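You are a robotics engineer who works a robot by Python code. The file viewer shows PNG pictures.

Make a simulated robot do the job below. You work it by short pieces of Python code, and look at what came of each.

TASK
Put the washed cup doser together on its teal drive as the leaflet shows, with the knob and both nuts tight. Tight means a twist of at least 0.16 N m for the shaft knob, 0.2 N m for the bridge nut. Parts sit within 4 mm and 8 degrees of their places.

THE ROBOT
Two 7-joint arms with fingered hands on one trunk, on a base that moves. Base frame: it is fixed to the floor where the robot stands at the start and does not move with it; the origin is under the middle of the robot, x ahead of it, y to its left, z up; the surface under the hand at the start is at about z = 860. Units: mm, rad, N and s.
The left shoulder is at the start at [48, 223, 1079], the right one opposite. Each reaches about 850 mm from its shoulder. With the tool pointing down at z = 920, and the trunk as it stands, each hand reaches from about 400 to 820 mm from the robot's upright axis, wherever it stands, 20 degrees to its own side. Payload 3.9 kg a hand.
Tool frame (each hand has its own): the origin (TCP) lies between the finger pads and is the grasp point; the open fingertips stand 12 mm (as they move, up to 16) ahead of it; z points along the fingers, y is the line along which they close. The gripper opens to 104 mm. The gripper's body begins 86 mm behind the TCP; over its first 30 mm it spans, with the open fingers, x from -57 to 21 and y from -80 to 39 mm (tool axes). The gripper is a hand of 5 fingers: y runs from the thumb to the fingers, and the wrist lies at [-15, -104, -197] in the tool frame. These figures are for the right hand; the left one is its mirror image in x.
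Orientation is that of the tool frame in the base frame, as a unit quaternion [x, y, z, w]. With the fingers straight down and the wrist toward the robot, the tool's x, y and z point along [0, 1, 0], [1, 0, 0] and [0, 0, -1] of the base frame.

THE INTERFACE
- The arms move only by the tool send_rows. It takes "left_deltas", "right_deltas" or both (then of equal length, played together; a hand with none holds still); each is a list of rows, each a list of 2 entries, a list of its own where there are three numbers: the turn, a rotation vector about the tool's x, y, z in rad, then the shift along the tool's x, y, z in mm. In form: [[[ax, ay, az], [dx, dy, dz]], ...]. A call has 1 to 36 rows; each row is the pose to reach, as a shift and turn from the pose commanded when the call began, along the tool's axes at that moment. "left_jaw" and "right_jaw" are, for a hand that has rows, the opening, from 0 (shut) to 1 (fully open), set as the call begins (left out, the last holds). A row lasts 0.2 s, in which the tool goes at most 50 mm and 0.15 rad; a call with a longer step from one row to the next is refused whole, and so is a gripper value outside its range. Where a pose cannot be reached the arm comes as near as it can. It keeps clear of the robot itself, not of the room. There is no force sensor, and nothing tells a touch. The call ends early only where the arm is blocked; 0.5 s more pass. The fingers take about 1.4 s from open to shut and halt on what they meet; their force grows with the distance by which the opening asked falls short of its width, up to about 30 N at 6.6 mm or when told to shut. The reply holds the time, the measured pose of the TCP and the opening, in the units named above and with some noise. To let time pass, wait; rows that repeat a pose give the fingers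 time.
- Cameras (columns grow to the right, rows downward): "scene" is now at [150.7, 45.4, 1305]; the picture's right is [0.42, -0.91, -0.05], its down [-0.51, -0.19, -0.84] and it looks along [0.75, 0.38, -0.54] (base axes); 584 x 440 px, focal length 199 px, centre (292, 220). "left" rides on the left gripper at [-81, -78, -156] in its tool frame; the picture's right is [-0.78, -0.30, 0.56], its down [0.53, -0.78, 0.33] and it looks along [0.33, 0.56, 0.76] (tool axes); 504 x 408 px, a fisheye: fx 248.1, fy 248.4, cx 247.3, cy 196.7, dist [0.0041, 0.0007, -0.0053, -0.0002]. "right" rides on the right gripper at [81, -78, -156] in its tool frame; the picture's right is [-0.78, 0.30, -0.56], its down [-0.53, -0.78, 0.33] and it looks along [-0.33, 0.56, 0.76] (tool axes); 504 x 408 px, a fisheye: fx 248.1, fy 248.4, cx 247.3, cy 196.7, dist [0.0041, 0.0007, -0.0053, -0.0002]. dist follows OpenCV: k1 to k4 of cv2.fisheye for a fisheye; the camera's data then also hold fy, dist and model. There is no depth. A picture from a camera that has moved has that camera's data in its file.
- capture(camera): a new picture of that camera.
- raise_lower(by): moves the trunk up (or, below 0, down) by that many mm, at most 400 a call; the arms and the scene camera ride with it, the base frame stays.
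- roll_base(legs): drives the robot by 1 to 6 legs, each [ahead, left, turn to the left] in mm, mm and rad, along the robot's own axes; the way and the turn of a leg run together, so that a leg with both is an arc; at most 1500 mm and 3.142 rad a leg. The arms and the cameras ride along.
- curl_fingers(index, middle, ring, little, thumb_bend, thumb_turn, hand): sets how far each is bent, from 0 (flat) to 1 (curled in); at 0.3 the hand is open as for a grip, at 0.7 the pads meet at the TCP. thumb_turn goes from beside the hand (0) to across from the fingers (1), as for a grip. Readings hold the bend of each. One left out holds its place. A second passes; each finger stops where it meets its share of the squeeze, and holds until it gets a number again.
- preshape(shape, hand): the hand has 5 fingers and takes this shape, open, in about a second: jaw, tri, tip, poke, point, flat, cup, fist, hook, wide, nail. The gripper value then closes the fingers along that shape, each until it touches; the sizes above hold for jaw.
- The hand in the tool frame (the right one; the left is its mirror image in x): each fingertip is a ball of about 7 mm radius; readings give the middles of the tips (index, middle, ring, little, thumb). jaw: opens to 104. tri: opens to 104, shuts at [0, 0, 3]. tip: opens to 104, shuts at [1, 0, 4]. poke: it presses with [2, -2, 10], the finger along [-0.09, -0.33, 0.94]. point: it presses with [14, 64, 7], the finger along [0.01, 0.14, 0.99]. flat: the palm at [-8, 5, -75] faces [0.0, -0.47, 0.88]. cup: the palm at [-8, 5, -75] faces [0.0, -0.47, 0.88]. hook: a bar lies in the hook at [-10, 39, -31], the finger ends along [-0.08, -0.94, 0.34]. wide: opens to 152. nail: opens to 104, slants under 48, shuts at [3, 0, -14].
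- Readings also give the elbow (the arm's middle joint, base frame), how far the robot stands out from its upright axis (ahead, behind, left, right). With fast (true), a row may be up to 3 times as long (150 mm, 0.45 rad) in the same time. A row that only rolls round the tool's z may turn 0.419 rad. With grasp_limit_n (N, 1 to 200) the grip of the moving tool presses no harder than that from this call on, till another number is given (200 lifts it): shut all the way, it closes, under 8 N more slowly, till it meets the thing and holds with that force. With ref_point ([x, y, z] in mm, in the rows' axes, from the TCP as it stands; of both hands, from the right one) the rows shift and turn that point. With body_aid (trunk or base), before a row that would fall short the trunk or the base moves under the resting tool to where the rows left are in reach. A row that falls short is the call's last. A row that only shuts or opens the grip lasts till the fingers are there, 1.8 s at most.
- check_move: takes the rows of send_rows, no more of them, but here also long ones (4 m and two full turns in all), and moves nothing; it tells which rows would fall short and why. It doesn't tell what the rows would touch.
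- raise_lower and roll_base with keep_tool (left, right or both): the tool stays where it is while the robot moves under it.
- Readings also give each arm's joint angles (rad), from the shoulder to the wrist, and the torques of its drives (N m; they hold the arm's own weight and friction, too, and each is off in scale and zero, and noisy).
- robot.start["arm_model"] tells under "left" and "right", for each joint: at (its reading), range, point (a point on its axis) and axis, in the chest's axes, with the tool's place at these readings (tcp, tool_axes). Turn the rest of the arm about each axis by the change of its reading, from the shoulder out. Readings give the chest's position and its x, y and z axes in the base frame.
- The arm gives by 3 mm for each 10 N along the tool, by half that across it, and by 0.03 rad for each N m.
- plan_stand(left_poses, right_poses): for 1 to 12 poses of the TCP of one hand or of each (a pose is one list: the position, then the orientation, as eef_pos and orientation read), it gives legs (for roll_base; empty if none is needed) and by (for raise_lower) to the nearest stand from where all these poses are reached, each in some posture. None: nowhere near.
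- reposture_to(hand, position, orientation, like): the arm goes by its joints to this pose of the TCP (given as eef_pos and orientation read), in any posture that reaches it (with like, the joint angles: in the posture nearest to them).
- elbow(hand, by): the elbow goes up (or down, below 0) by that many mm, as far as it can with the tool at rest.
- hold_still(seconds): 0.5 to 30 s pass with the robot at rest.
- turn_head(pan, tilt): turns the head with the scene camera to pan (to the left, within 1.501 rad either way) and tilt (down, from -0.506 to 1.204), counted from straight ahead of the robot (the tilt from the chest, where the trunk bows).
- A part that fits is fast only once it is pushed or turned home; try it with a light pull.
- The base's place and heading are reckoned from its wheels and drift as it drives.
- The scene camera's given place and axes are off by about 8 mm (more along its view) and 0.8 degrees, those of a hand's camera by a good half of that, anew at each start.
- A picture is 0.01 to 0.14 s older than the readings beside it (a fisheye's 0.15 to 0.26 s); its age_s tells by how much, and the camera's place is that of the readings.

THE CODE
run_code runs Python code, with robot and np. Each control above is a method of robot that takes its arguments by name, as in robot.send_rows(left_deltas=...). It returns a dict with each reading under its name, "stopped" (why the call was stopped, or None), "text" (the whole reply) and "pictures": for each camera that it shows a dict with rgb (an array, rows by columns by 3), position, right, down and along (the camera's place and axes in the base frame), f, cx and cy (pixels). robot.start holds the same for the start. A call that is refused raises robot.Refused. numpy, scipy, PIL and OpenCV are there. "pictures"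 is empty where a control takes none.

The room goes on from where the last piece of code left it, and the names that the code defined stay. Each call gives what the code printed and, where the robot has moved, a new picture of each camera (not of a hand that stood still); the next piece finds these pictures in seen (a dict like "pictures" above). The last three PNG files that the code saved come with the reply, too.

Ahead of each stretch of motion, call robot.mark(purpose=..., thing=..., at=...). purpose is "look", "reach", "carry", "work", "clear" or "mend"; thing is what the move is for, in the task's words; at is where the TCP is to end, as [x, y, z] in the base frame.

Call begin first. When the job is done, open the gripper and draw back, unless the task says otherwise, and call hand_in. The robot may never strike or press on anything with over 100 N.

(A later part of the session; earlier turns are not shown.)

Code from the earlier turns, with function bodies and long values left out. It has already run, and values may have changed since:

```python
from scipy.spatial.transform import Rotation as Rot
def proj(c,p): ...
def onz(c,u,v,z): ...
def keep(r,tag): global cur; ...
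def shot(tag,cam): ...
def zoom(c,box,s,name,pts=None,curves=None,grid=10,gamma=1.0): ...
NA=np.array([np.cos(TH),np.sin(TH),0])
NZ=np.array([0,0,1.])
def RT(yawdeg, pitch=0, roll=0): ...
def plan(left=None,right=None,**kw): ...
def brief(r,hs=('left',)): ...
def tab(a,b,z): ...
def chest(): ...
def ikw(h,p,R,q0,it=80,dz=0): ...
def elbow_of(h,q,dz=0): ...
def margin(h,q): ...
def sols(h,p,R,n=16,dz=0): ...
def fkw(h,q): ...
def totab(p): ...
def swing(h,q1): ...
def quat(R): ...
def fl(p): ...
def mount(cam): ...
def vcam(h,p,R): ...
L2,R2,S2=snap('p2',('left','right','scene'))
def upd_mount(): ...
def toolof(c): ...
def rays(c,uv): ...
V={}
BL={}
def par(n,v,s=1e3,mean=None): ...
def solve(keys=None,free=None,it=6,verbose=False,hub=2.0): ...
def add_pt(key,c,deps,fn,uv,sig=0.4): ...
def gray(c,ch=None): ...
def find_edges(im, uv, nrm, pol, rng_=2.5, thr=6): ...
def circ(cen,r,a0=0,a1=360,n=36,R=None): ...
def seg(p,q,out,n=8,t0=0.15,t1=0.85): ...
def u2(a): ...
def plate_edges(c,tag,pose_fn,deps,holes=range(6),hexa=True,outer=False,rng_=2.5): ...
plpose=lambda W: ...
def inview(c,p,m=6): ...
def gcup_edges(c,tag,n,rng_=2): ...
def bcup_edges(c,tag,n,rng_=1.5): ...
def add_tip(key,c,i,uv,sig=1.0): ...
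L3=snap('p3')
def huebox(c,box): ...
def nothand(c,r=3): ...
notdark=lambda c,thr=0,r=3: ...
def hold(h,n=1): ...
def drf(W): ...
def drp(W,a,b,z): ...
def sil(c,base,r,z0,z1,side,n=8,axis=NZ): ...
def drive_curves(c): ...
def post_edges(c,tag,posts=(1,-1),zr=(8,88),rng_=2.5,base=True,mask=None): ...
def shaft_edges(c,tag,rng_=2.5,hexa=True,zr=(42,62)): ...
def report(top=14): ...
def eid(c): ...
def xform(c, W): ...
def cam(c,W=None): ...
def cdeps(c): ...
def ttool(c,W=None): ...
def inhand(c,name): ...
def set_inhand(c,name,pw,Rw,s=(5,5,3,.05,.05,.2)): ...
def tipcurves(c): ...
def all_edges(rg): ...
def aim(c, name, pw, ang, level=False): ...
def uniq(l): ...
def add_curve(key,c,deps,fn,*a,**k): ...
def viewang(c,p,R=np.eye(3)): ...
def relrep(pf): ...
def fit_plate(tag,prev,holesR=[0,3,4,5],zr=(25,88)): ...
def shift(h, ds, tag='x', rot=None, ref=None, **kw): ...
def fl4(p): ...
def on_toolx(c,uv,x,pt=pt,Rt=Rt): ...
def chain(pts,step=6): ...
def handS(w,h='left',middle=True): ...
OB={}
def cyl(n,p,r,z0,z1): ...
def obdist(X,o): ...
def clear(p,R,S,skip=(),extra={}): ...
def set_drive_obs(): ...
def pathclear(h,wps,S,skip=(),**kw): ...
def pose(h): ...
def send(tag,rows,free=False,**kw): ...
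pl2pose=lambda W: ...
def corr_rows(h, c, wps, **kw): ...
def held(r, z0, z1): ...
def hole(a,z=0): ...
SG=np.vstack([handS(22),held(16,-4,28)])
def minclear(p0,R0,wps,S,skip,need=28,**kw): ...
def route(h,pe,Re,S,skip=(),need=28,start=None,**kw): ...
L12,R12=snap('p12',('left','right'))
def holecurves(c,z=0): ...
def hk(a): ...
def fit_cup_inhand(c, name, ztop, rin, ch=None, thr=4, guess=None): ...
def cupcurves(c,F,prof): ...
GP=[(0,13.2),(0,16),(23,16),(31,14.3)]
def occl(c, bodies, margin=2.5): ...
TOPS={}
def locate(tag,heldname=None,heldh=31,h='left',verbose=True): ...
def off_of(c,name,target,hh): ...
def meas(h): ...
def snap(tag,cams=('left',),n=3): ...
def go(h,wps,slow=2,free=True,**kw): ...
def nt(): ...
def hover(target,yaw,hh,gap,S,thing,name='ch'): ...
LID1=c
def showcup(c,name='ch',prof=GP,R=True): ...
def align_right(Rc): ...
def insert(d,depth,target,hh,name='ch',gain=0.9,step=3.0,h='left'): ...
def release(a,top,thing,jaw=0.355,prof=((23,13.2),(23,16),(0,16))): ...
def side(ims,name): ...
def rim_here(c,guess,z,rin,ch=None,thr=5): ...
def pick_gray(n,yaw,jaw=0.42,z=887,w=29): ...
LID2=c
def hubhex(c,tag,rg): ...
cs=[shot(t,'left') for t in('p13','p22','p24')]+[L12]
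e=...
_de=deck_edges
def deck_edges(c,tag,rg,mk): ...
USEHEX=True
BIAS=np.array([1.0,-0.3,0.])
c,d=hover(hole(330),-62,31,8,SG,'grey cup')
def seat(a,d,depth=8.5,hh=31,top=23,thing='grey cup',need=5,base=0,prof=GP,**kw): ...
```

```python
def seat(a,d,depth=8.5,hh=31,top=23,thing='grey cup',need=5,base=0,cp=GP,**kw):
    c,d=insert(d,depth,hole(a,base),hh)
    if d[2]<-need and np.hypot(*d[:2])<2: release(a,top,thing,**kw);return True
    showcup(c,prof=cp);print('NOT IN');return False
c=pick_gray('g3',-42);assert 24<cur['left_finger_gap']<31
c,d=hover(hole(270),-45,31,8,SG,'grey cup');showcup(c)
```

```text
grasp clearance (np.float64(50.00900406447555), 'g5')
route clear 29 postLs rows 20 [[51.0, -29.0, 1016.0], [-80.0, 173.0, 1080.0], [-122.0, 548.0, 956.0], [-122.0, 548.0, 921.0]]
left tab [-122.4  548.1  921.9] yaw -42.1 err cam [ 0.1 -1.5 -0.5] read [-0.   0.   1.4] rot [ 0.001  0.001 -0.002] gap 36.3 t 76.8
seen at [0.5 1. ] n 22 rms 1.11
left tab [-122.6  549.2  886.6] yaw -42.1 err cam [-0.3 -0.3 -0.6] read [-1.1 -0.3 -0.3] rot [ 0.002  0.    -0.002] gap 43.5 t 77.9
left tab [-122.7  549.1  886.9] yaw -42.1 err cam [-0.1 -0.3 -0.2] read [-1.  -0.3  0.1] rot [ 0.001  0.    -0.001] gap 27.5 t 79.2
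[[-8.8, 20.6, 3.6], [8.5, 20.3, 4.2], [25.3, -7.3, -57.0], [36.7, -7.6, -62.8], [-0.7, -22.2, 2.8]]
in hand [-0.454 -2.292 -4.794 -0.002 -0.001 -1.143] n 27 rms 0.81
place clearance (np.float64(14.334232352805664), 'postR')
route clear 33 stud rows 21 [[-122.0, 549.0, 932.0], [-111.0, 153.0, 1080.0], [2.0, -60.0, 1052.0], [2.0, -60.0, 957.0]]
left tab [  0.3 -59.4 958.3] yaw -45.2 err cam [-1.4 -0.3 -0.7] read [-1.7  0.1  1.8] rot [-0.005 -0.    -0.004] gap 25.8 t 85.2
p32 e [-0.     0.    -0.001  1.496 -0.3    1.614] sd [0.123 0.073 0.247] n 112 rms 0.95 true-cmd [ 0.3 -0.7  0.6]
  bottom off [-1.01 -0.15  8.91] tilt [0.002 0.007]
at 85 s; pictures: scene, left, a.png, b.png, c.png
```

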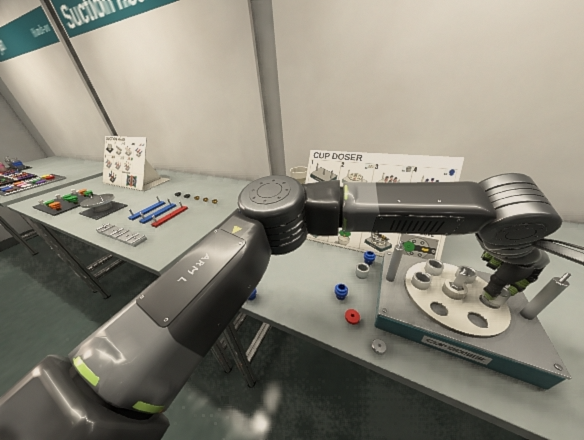

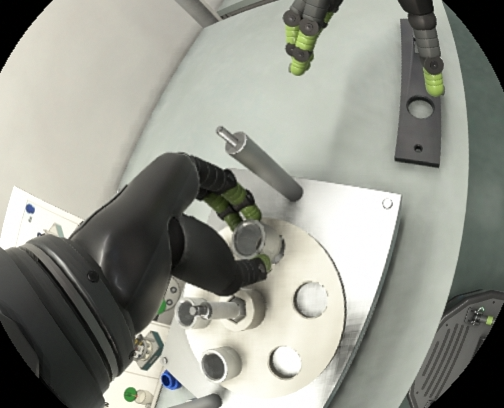

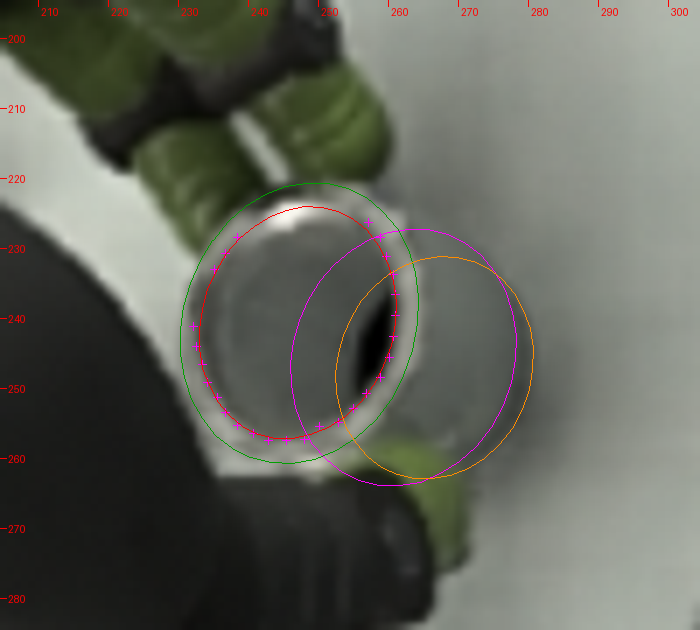

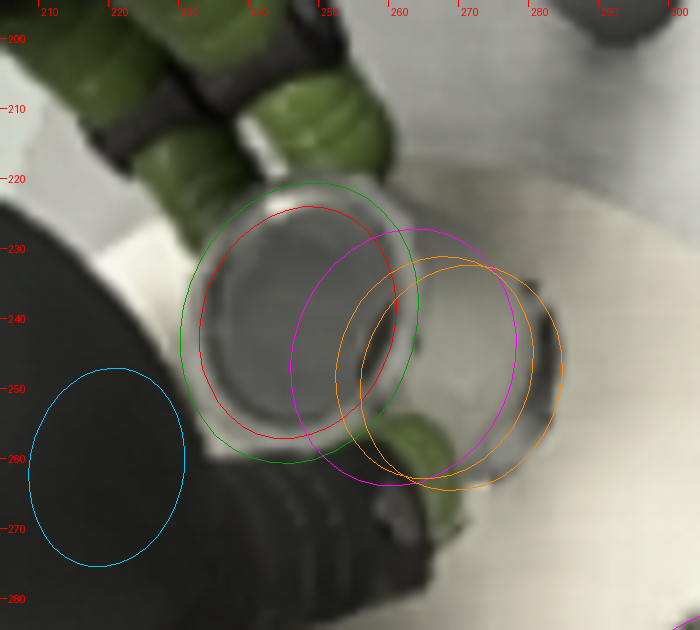

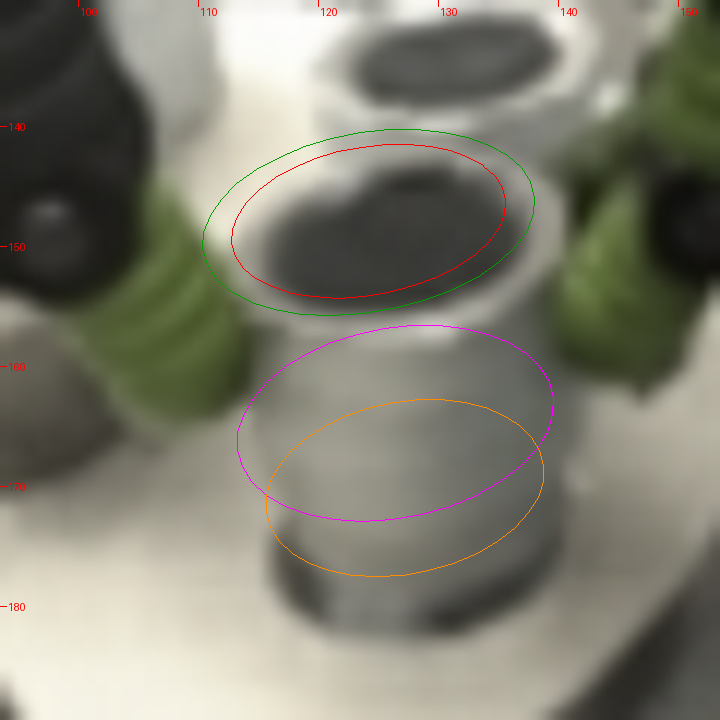

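```python
def refit_held(c,name='ch',rl=13.1,rr=12.3,dzr=0.8,ch=None,thr=4,s=(3,3,1.0,.002,.002,1e-4)):
    Rc=snap(c['tag'],('right',));align_right(Rc);F=inhand(c,name);par(name,V[name],s)
    for rg in(3,2,1.2):
        el=add_curve((name,'rim'),c,[name],lambda W:circ(F(W)[0],rl,n=36,R=F(W)[1]),+1,rg,ch=ch,thr=thr,neff=8,sig=.5,mask=nothand(c,1))
        er=add_curve((name,'rimR'),Rc,[name],lambda W:circ(F(W)[0]-NZ*dzr,rr,n=36,R=F(W)[1]),+1,rg,ch=ch,thr=thr*2,neff=8,sig=.5)
        solve(keys=[k for k in((name,'rim'),(name,'rimR')) if k in BL],free=[name],it=3)
    print('in hand',V[name][:3],[(len(BL[k][1](V)),np.sqrt(np.mean(BL[k][1](V)**2)).round(2)) for k in((name,'rim'),(name,'rimR')) if k in BL])
    for k in((name,'rim'),(name,'rimR')):BL.pop(k,None)
    return Rc,el,er
def showheld(c,Rc,el,er,prof=GP,name='ch',extra=None):
    F=inhand(c,name);u,v=proj(cam(Rc),F(V)[0])
    side([zoom(c,(205,195,305,285),6,None,pts=el,curves=cupcurves(c,F,prof)+(holecurves(c) if extra is None else extra(c))),zoom(Rc,(u-30,v-14,u+30,v+40),10,None,pts=er,curves=cupcurves(Rc,F,prof)+([] if extra is None else extra(Rc)))],'c.png')
o=refit_held(c);d=off_of(c,'ch',hole(270),31);showheld(c,*o)
```

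```text
in hand [ 0.031 -0.512 -2.54 ] [(29, np.float64(0.56)), (36, np.float64(0.55))]
  bottom off [ 0.59 -1.08  6.65] tilt [0.002 0.007]
at 85 s; pictures: c.png
```

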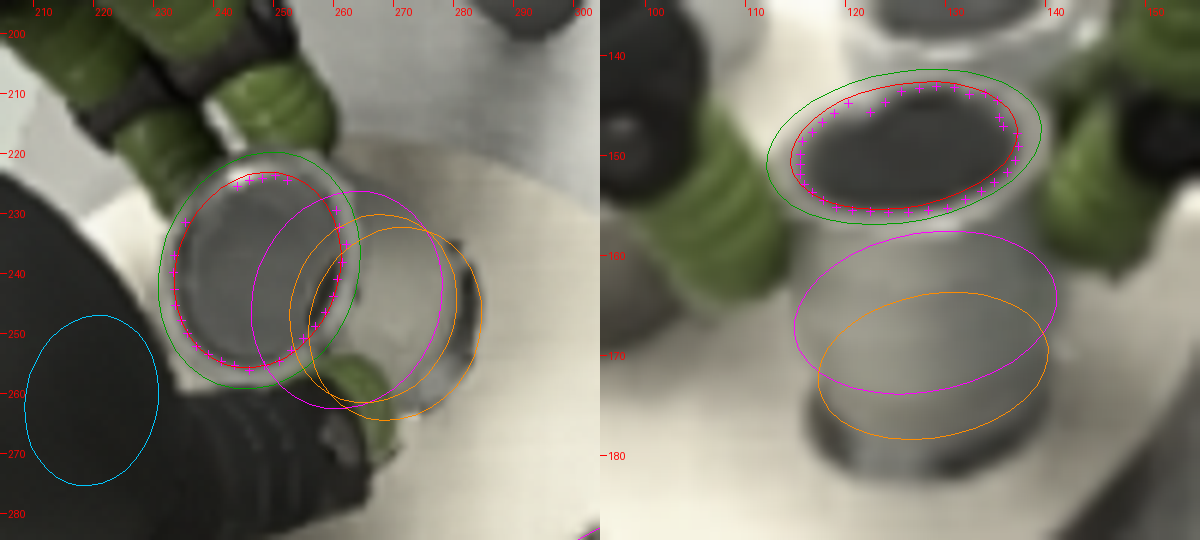

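```python
seat(270,d)
```

```text
left tab [  1.2 -58.7 943.2] yaw -45.3 err cam [ 0.7 -0.9  0.3] read [0.  0.5 1.2] rot [-0.004  0.    -0.003] gap 25.8 t 86.5
p33 e [ 0.001  0.002 -0.    -0.147  1.964  2.218] sd [0.102 0.067 0.189] n 115 rms 0.83 true-cmd [0.8 0.8 2.5]
  bottom off [ 0.51  1.48 -6.63] tilt [0.003 0.005]
left tab [  1.2 -58.2 941.5] yaw -45.2 err cam [ 1.3 -0.1  0.1] read [-0.4  0.8 -1. ] rot [-0.006 -0.    -0.003] gap 36.7 t 88.1
[[-8.7, 24.6, 4.2], [8.5, 25.4, 3.8], [24.7, -8.4, -58.3], [36.7, -8.6, -64.2], [-0.3, -27.0, 3.2]]
p34 e [ 0.002  0.002 -0.001 -0.337  0.854  0.372] sd [0.107 0.07  0.231] n 108 rms 0.88 true-cmd [1.2 0.4 0.5]
at 88 s; pictures: scene, left, b.png
```

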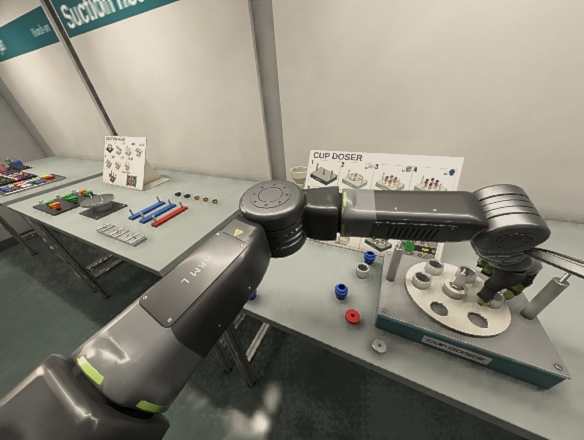

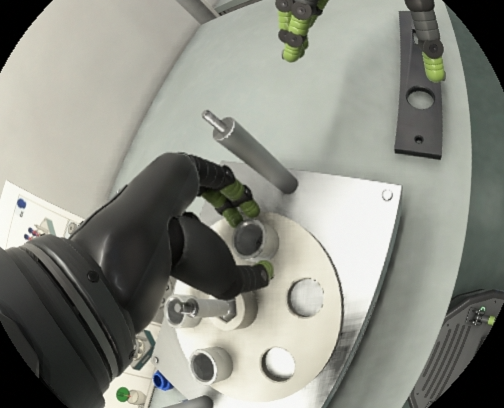

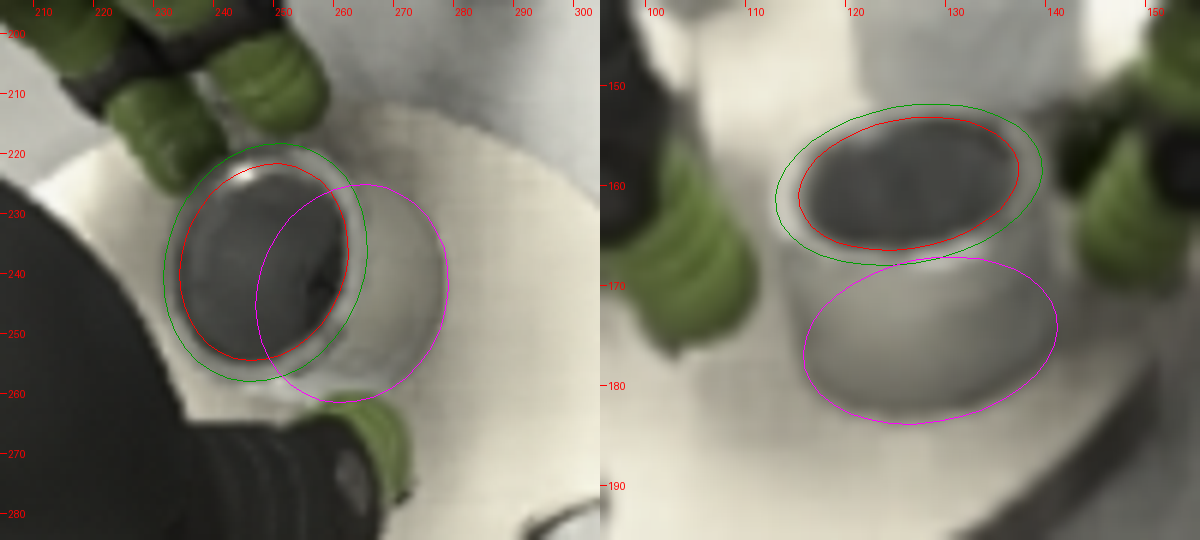

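```python
c=pick_gray('g5',-70);assert 24<cur['left_finger_gap']<31
LID3=c
c,d=hover(hole(150),-72,31,8,SG,'grey cup')
o=refit_held(c);d=off_of(c,'ch',hole(150),31);showheld(c,*o)
```

```text
grasp clearance (np.float64(21.38051629120911), 'b3')
route clear 30 stud rows 21 [[1.0, -59.0, 1017.0], [-10.0, 163.0, 1110.0], [-29.0, 575.0, 956.0], [-29.0, 575.0, 921.0]]
left tab [-29.2 578.9 921.5] yaw -69.6 err cam [-0.3  3.1  1.2] read [-1.7  3.9  0.3] rot [-0.001 -0.002  0.007] gap 36.7 t 93.0
seen at [-0.4  2.6] n 16 rms 1.09
left tab [-27.4 574.8 888.9] yaw -70.1 err cam [ 1.7 -1.   0.8] read [1.  0.9 2.3] rot [-0.002  0.    -0.004] gap 42.2 t 95.0
left tab [-27.5 574.9 888.8] yaw -70.1 err cam [ 1.2 -1.1  0.2] read [0.6 0.9 1.7] rot [-0.001 -0.    -0.003] gap 26.1 t 96.3
[[-9.2, 16.0, 4.5], [9.2, 17.8, 4.2], [25.1, -6.8, -58.2], [35.8, -8.1, -63.7], [0.0, -25.2, 3.3]]
in hand [ 1.117  0.495 -2.431  0.002  0.001 -0.654] n 16 rms 1.47
place clearance (np.float64(9.815074637536561), 'hub')
route clear 29 postLs rows 17 [[-28.0, 575.0, 932.0], [-115.0, 221.0, 1000.0], [-54.0, 31.0, 994.0], [-54.0, 31.0, 959.0]]
left tab [-54.3  30.8 959.6] yaw -72.1 err cam [-1.1  0.2 -0.9] read [-0.   0.   0.4] rot [ 0.001  0.006 -0.002] gap 24.3 t 101.4
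p37 e [-0.001  0.    -0.002  2.459 -1.189  0.398] sd [0.123 0.124 0.227] n 116 rms 0.71 true-cmd [ 1.1 -1.4 -0.5]
  bottom off [-0.02 -0.71  7.48] tilt [ 0.005 -0.006]
in hand [ 0.43  -1.622 -3.487] [(11, np.float64(0.86)), (20, np.float64(0.87))]
  bottom off [-1.3   1.1   8.55] tilt [ 0.005 -0.006]
at 101 s; pictures: scene, left, a.png, c.png
```

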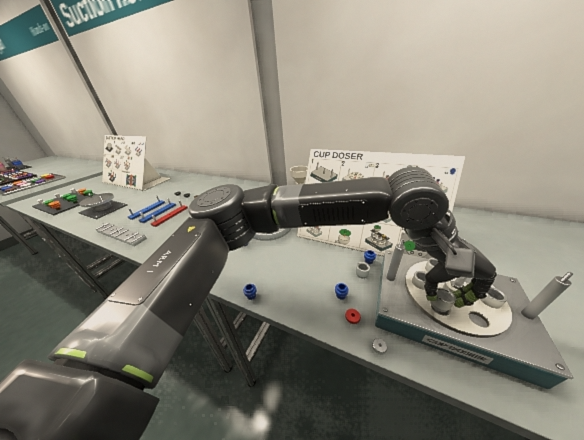

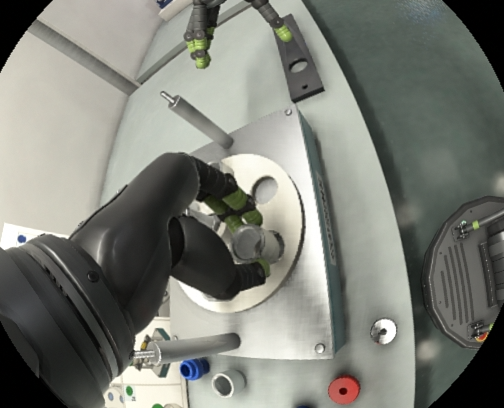

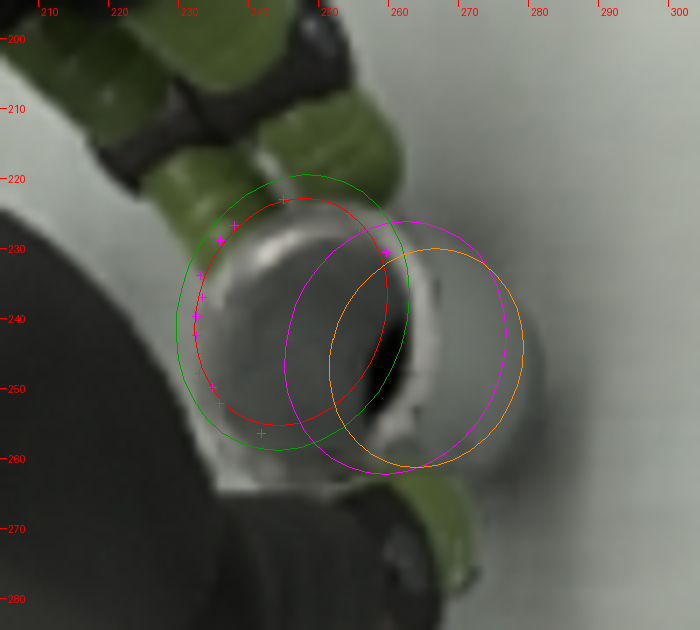

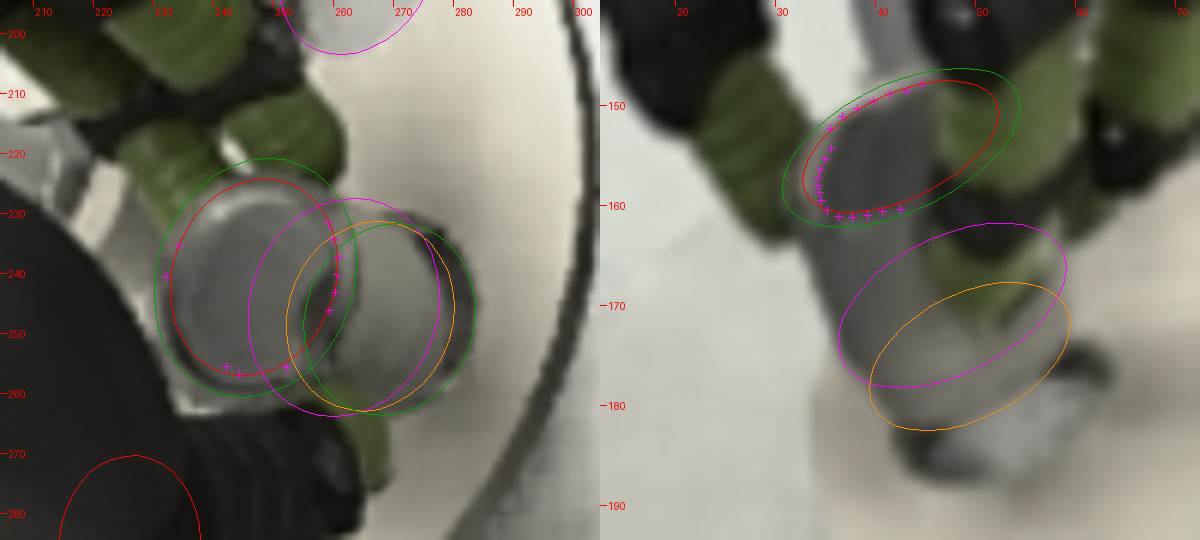

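```python
def tipcenter(h='left'):
    t=np.array(cur[h+'_fingertips'])[[0,1,4],:2];A=2*(t[1:]-t[0]);b=(t[1:]**2).sum(1)-(t[0]**2).sum();x=np.linalg.solve(A,b);return x,np.linalg.norm(t[0]-x)
print(cur['left_fingertips'],tipcenter())
V['ch'][:3]=[*tipcenter()[0],-2.8]
Rc=shot(c['tag'],'right');F=inhand(c,'ch');u,v=proj(cam(Rc),F(V)[0])
side([zoom(c,(220,210,290,275),9,None),zoom(c,(220,210,290,275),9,None,curves=cupcurves(c,F,GP))],'a.png')
side([zoom(Rc,(u-22,v-14,u+28,v+36),12,None),zoom(Rc,(u-22,v-14,u+28,v+36),12,None,curves=cupcurves(Rc,F,GP))],'b.png')
d=off_of(c,'ch',hole(150),31)
```

```text
[[-9.2, 16.0, 4.5], [9.2, 17.8, 4.2], [24.7, -4.1, -66.2], [36.7, -6.1, -71.3], [0.8, -24.1, 3.5]] (array([ 1.901, -2.529]), np.float64(21.599413985570504))
  bottom off [-0.19  2.41  7.86] tilt [ 0.005 -0.006]
at 101 s; pictures: a.png, b.png
```

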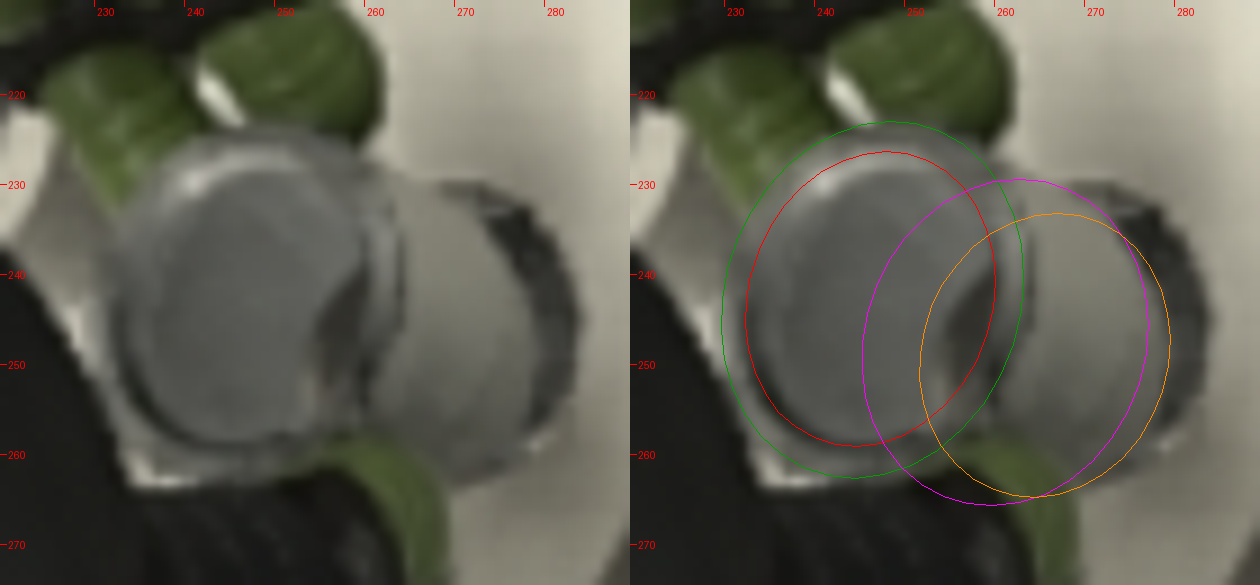

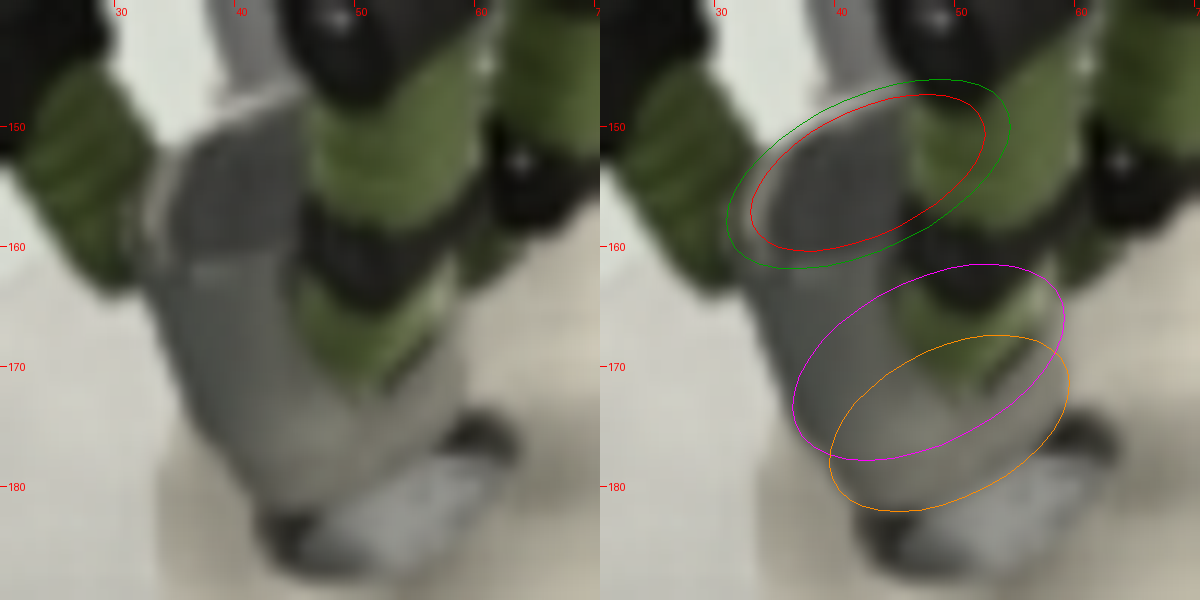

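```python
d=d+0.3*NA
seat(150,d)
```

```text
left tab [-52.7  27.8 943.4] yaw -72.2 err cam [ 1.7 -0.7  0.2] read [ 1.6 -0.1  0.4] rot [ 0.001  0.005 -0.003] gap 23.4 t 103.0
p38 e [-0.002 -0.001  0.    -0.228 -0.058  0.1  ] sd [0.115 0.109 0.211] n 114 rms 0.68 true-cmd [ 1.2 -1.1  0.3]
  bottom off [-0.11  0.5  -7.71] tilt [ 0.004 -0.004]
left tab [-52.4  28.1 943.2] yaw -72.1 err cam [ 2.  -0.1 -0.1] read [1.8 0.3 0.1] rot [ 0.004  0.005 -0.002] gap 37.7 t 104.6
[[-7.6, 26.4, 3.5], [8.7, 24.9, 3.6], [25.2, -6.7, -55.9], [35.9, -8.3, -62.9], [-0.3, -27.4, 2.9]]
p39 e [-0.001 -0.001  0.001  0.122 -0.398 -0.019] sd [0.114 0.109 0.207] n 115 rms 0.72 true-cmd [ 1.8 -1.1 -0.1]
at 105 s; pictures: scene, left, b.png
```

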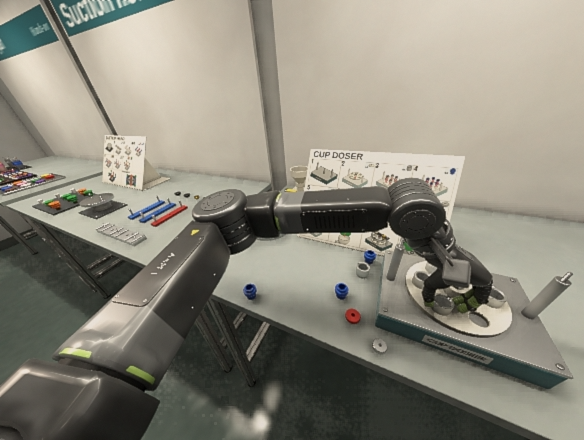

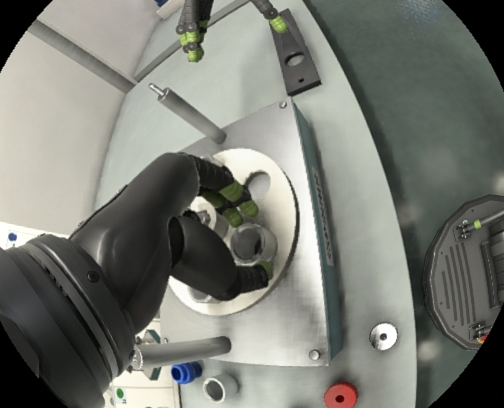

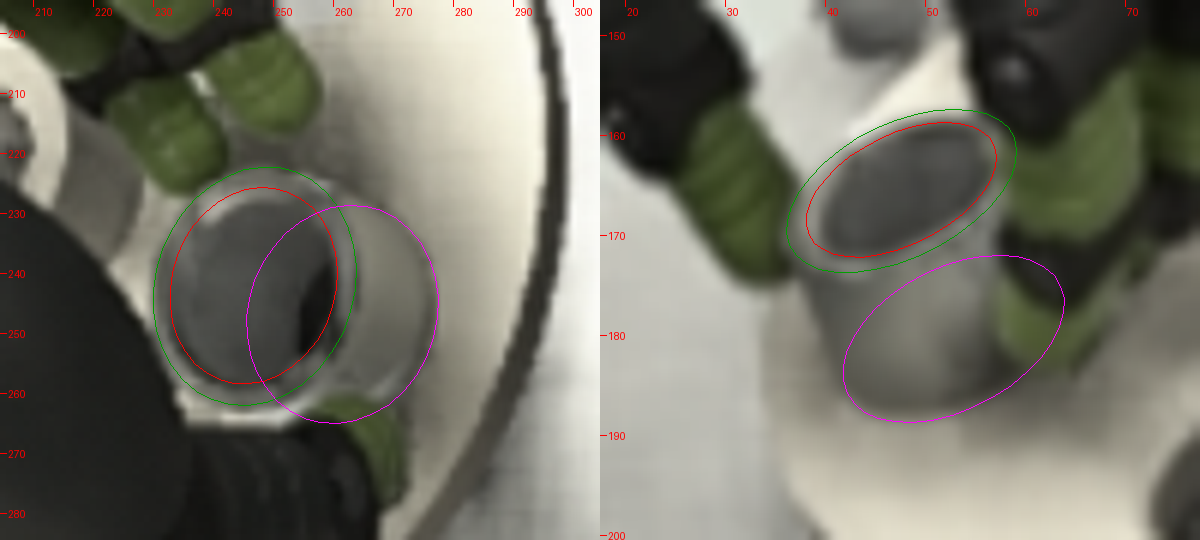

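```python
def leave_then(h,pe,Re,S,name='ch',**kw):
    p,R=pose(h);o=R@np.r_[V[name][:2],0]*0.8
    w=route(h,pe,Re,S,start=(p+o,R),**kw);return [(p+o+NZ*3,R)]+w
def set_from_tips(c,ztop,name='ch'):
    p,R=ttool(c);set_inhand(c,name,np.r_[p[:2],ztop],np.eye(3),s=(4,4,0.8,.002,.002,1e-4))
    pw=R.T@NZ;V[name][3:5]=[pw[1],-pw[0]];V[name][:2]=tipcenter(c['cam'])[0]+[0.1,-0.3];print('tips',tipcenter(c['cam']),'in hand',V[name][:3])
def approach(n,yaw,z,w,thing,ztop,rin,up=34,ch=None,need=28):
    o=OB.pop(n);tgt=np.r_[V[n][:2],z];OB['tgt']=o
    print('grasp clearance',clear(tgt,RT(yaw),handS(w),skip=['tgt']))
    wps=leave_then('left',tgt+[0,0,up],RT(yaw),handS(27),need=need);OB.pop('tgt')
    robot.mark(purpose='reach',thing=thing,at=fl(tgt))
    go('left',wps,slow=2)
    c=snap(nt());xy=rim_here(c,V[n],ztop,rin,ch)
    d=np.r_[xy,z]-ttool(c)[0];d[:2]=0.6*d[:2]+0.4*(tgt-pose('left')[0])[:2];d[2]=z-pose('left')[0][2]
    return c,d
def grip(d,jaw,ztop,lim=12):
    shift('left',[d*[.7,.7,.25],d*[1,1,.6],d*[1,1,.88],d],free=True,**({'left_jaw':jaw} if jaw else {}))
    r=send('x',hold('left'),left_jaw=0.0,grasp_limit_n=lim)
    c=snap(nt());set_from_tips(c,ztop);return c
c,d=approach('g2',24,888,27,'grey cup',V['gd'][0],13.17);print(d)
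Sx=snap(nt(),('scene',));zoom(Sx,(300,150,500,320),5,'a.png')
zoom(c,(180,150,330,310),6,'b.png',curves=[proj(cam(c),circ(np.r_[V['tmp'],891],13.2,0,359.9)[0]),proj(cam(c),circ(np.r_[V['b4'],896],8.5,0,359.9)[0])])
```

```text
grasp clearance (np.float64(4.990063927694889), 'b4')
route clear 29 postLs rows 19 [[-53.0, 31.0, 1018.0], [6.0, 129.0, 1080.0], [38.0, 182.0, 1017.0], [38.0, 182.0, 922.0]]
left tab [ 38.7 182.  922.7] yaw 23.9 err cam [0.2 0.3 0.3] read [0.9 0.7 0.9] rot [-0.003 -0.002 -0.002] gap 37.7 t 109.1
seen at [1.9 0.4] n 36 rms 0.80
[  0.591  -0.16  -34.184]
at 109 s; pictures: scene, left, a.png, b.png
```

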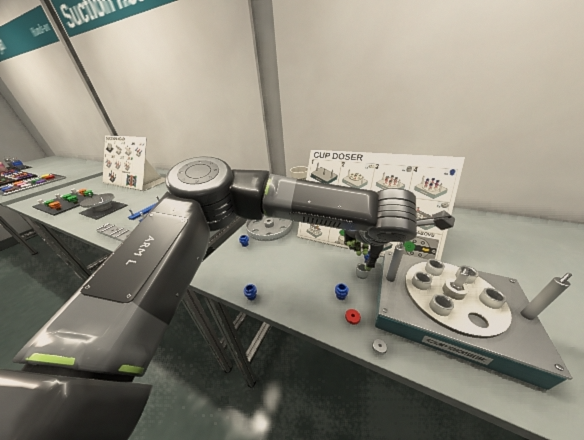

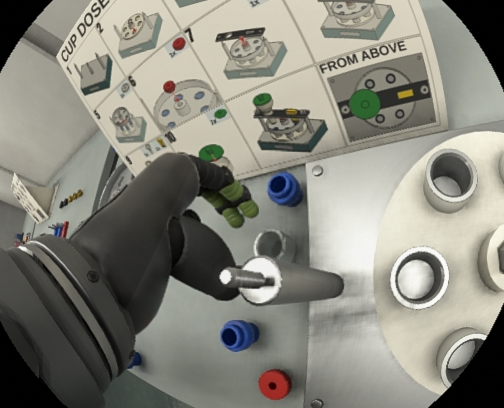

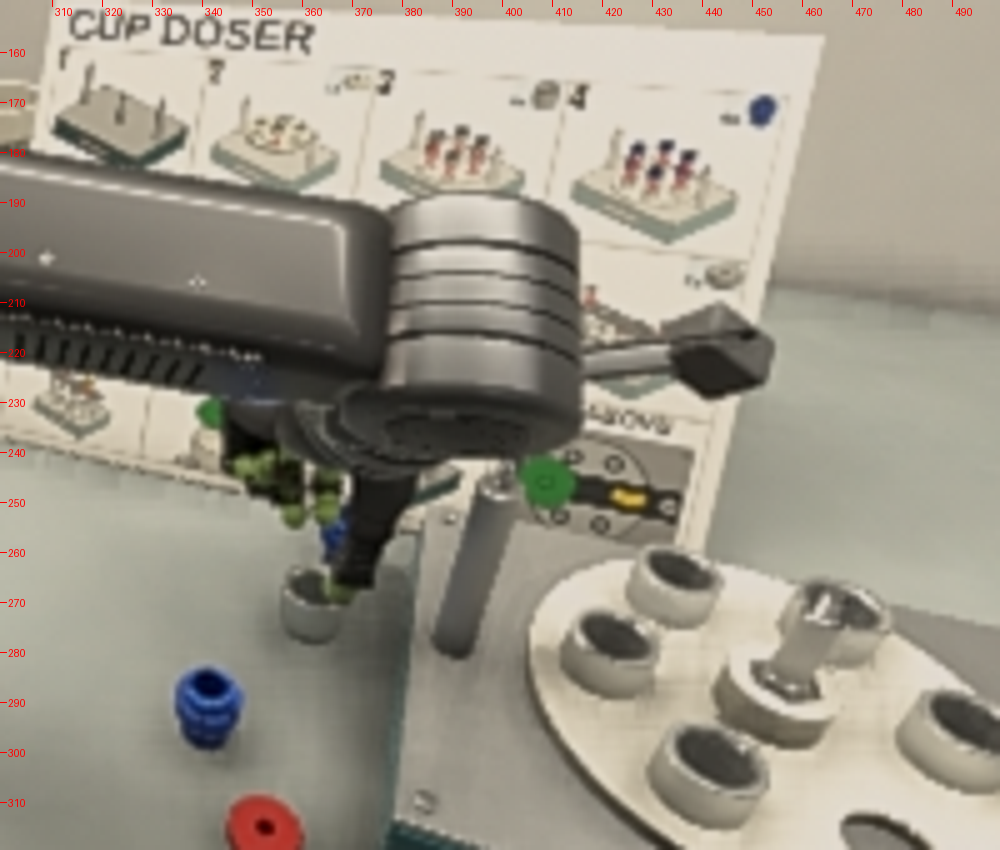

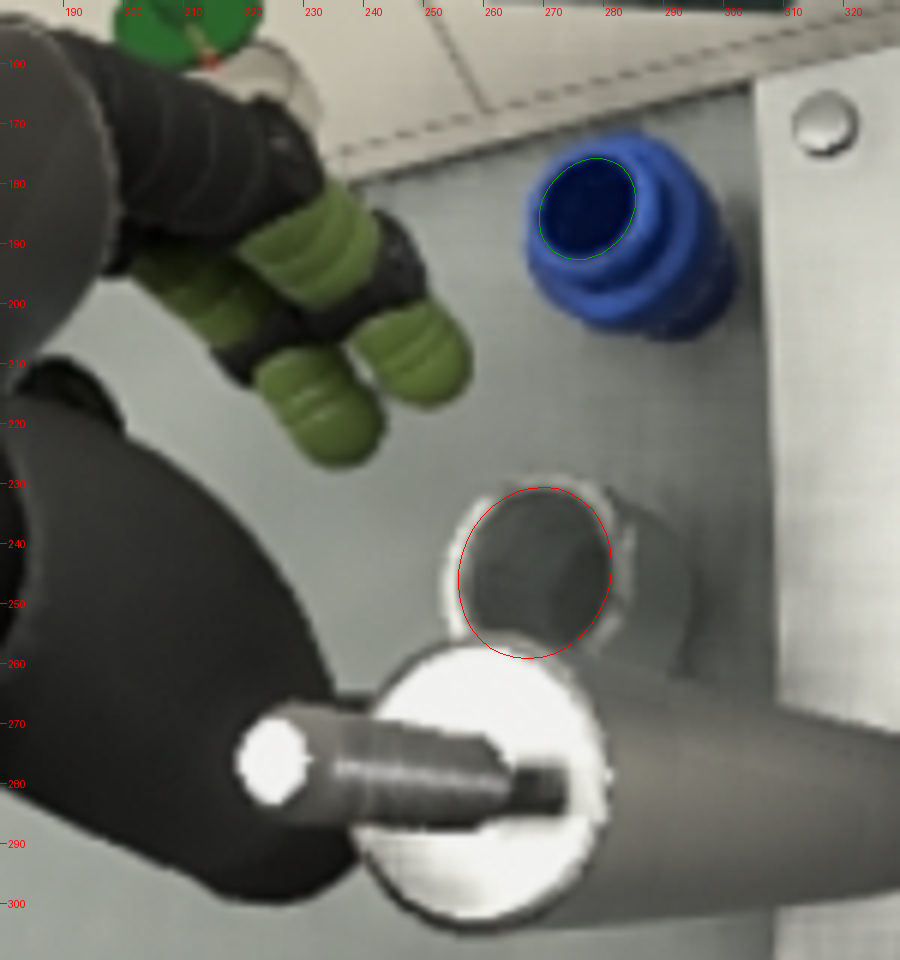

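```python
LEAF=c
c=grip(d,None,V['gd'][0]);assert 23<cur['left_finger_gap']<31
def hover(target,yaw,hh,gap,S,thing,name='ch',depth=8,wopen=26,need=28):
    x=V[name];R=RT(yaw);M=R@Rot.from_rotvec([x[3],x[4],0]).as_matrix()@np.diag([1,-1,-1.])
    p=target+NZ*gap+M[:,2]*hh-R@x[:3]
    print('place clearance',clear(p-NZ*(gap+depth),R,handS(wopen),skip=['drive','plate']))
    wps=route('left',p-BIAS,R,S,need=need);robot.mark(purpose='carry',thing=thing,at=fl(p-NZ*(gap+depth)))
    go('left',wps,slow=3)
    V[name][:2]=tipcenter()[0]+[0.1,-0.3];print('tips',tipcenter())
    c=locate(nt(),name,hh);return c,off_of(c,name,target,hh)
print([(y,'%.0f%s'%clear(hole(210,20),RT(y),handS(26),skip=['drive','plate'])) for y in range(-80,30,10)])
c,d=hover(hole(210),-12,31,8,SG,'grey cup')
o=refit_held(c,s=(.8,.8,1,.002,.002,1e-4));d=off_of(c,'ch',hole(210),31);showheld(c,*o)
zoom(LEAF,(200,0,450,180),5,'a.png',grid=0);zoom(LEAF,(60,0,260,190),6,'b.png',grid=0)
```

```text
left tab [ 37.8 181.4 886. ] yaw 23.9 err cam [ 0.6 -0.3 -3.1] read [-1.  -0.2 -1.6] rot [-0.001 -0.001 -0.001] gap 37.7 t 110.4
left tab [ 37.5 181.2 885.9] yaw 23.9 err cam [ 0.6 -0.5 -2.6] read [-1.2 -0.4 -1.2] rot [ 0.    -0.002 -0.001] gap 28.4 t 111.7
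tips (array([-0.839,  0.615]), np.float64(21.16393763719458)) in hand [-0.739  0.315 -4.772]
[(-80, '4c150'), (-70, '6c150'), (-60, '5c270'), (-50, '2c270'), (-40, '1stud'), (-30, '2stud'), (-20, '5c270'), (-10, '5c270'), (0, '3hub'), (10, '-1shaft'), (20, '-4shaft')]
place clearance (np.float64(4.139941702565597), 'c270')
route clear 28 postLs rows 16 [[38.0, 181.0, 1053.0], [7.0, 108.0, 1110.0], [-52.0, -29.0, 1112.0], [-52.0, -29.0, 957.0]]
left tab [-52.6 -29.5 956.6] yaw -11.8 err cam [-1.5 -1.  -1.3] read [ 0.5 -1.  -0.2] rot [0.006 0.001 0.004] gap 27.5 t 116.0
tips (array([-1.427, -0.003]), np.float64(21.316783533490035))
p43 e [ 0.001 -0.     0.002  1.354  0.834  0.345] sd [0.217 0.109 0.328] n 69 rms 0.38 true-cmd [-0.1  0.2 -0.8]
  bottom off [-1.73  0.18  7.06] tilt [ 0.002 -0.007]
in hand [-0.816 -0.484 -5.082] [(33, np.float64(0.51)), (29, np.float64(0.69))]
  bottom off [-1.79  0.72  7.37] tilt [ 0.001 -0.007]
at 116 s; pictures: scene, left, c.png, a.png, b.png
```

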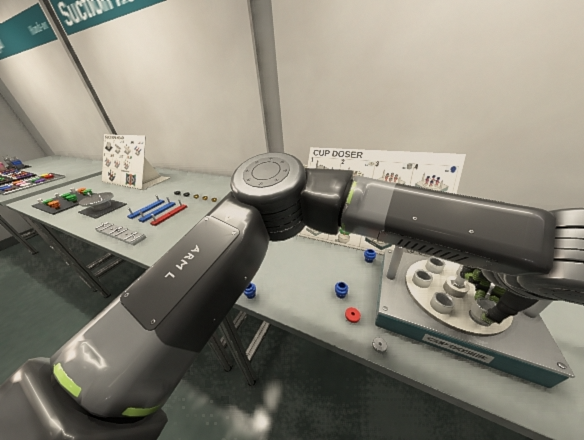

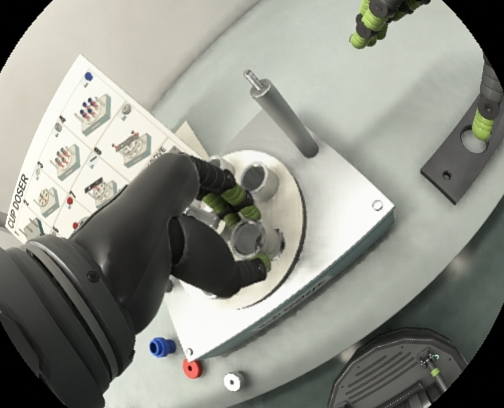

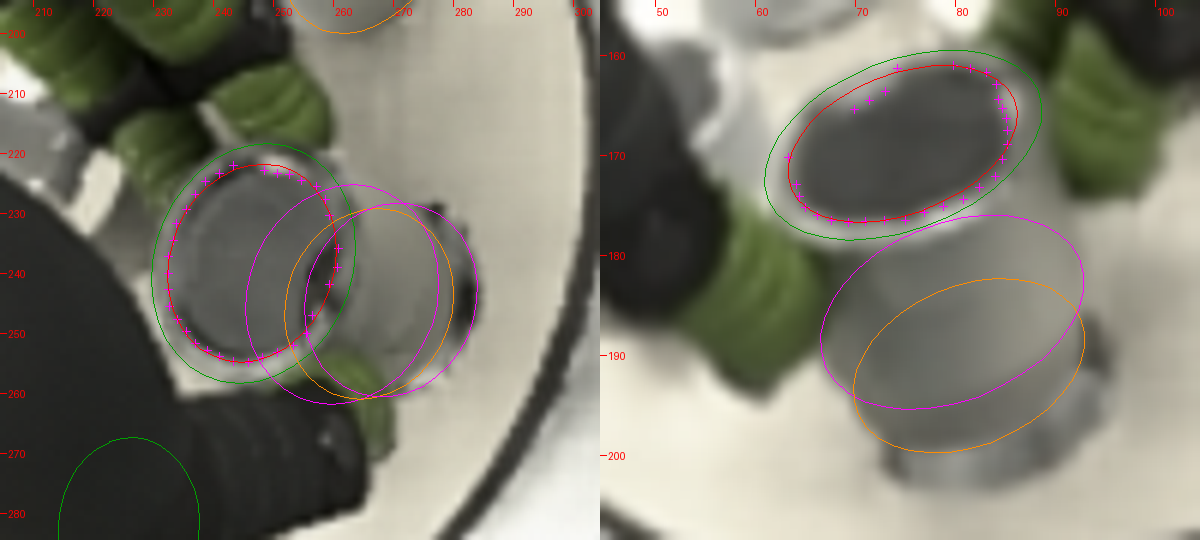

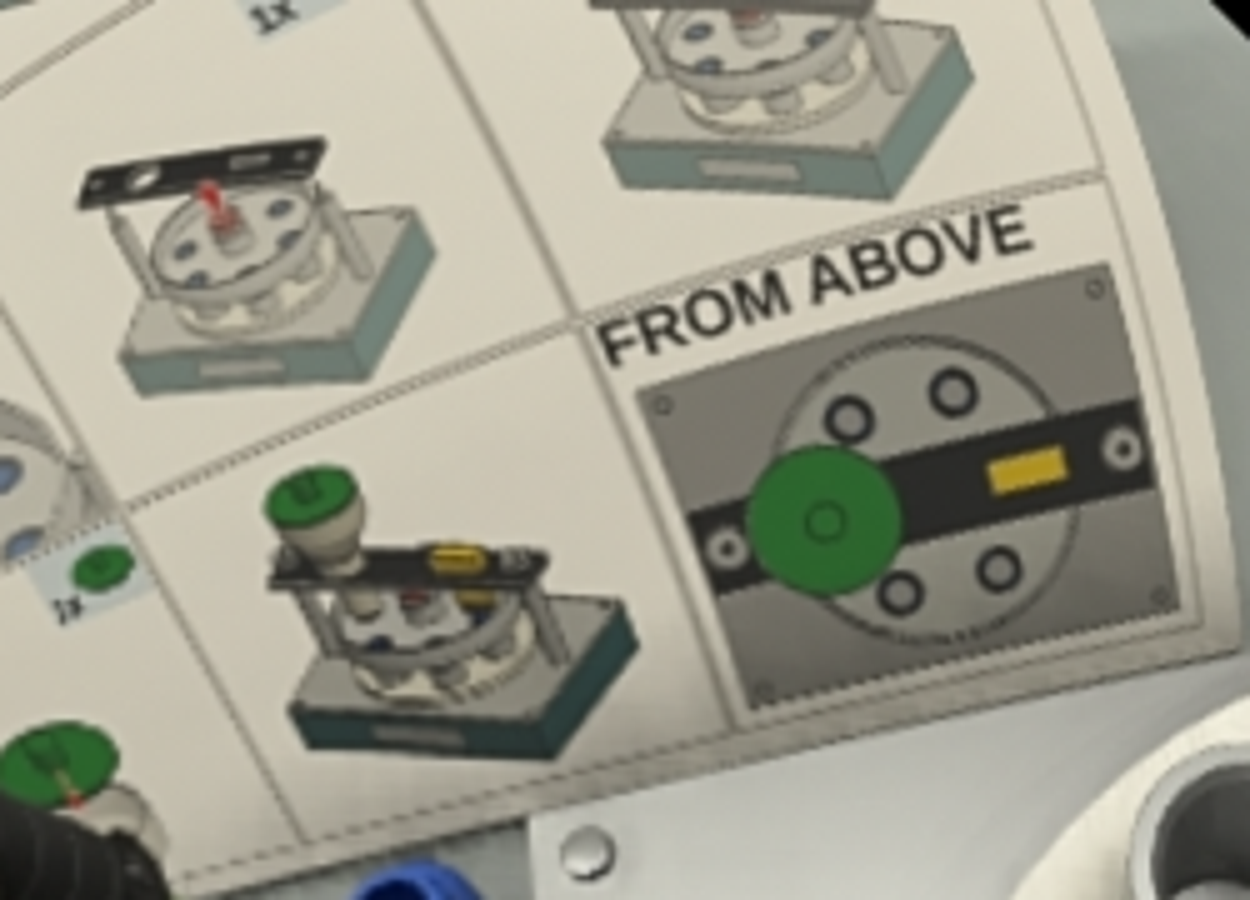

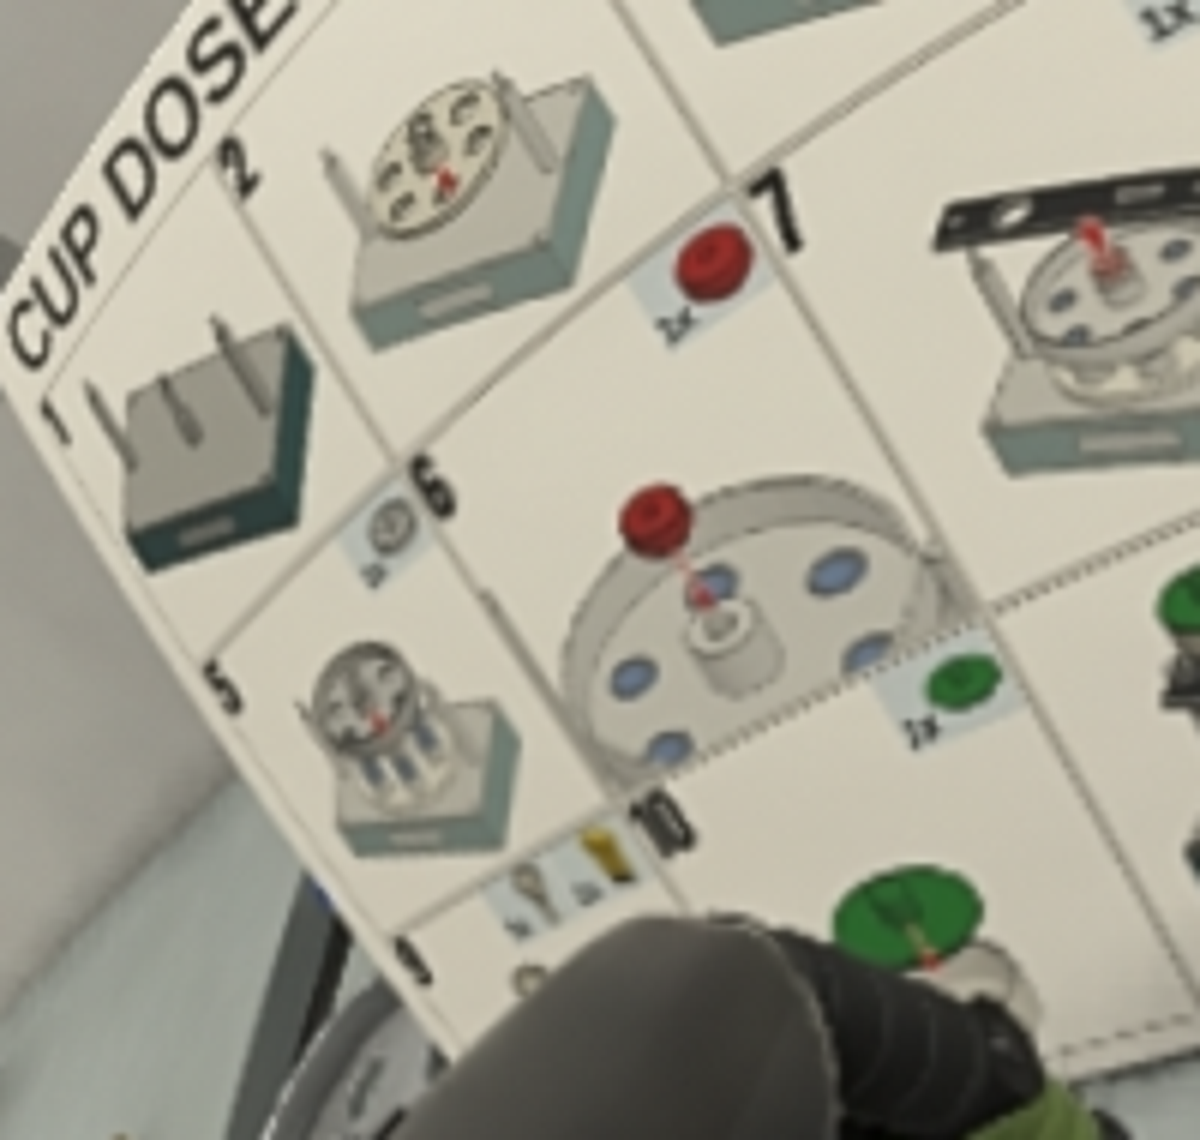

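```python
seat(210,d)
def bcurves(c,xy,prof): return [proj(cam(c),circ(np.r_[xy,z],r_,0,359.9)[0]) for z,r_ in prof]
zt=V['bd'][0];print(V['bd'],V['gd'])
BPZ=[(zt,8.5),(zt,11.5),(zt-8,11.5),(zt-8,16),(zt-22,16),(zt-22,12.3),(860,12.3)]
ims=[]
for c_,n in((L3,'b4'),(LID1,'b3'),(LID2,'b2'),(L2,'b3')):
    u,v=proj(cam(c_),np.r_[V[n],880]);ims.append(zoom(c_,(u-28,v-28,u+28,v+28),10,None,gamma=0.6))
side(ims[:2],'a.png');side(ims[2:],'c.png')
```

```text
left tab [-51.9 -29.3 941.2] yaw -11.8 err cam [-0.2 -0.1 -0.3] read [-1.4 -0.3  0.2] rot [ 0.003 -0.     0.003] gap 26.9 t 117.5
p44 e [-0.     0.     0.001  0.318  0.039  0.733] sd [0.208 0.101 0.291] n 65 rms 0.51 true-cmd [ 0.1 -0.1  0.5]
  bottom off [ 0.04 -0.22 -7.2 ] tilt [-0.    -0.006]
left tab [-50.8 -30.3 941.2] yaw -11.8 err cam [0.6 0.1 0.2] read [ 0.1 -1.1  0.1] rot [0.004 0.001 0.003] gap 37.7 t 118.8
[[-8.0, 24.0, 3.0], [8.7, 25.3, 4.2], [25.0, -5.8, -60.2], [36.7, -6.8, -66.1], [-0.6, -25.5, 2.9]]
p45 e [-0.001 -0.002  0.002  0.22   0.135  0.335] sd [0.191 0.1   0.265] n 70 rms 0.65 true-cmd [0.8 0.  0.5]
[895.526   8.477] [890.72   13.175  17.   ]
at 119 s; pictures: scene, left, b.png, a.png, c.png
```

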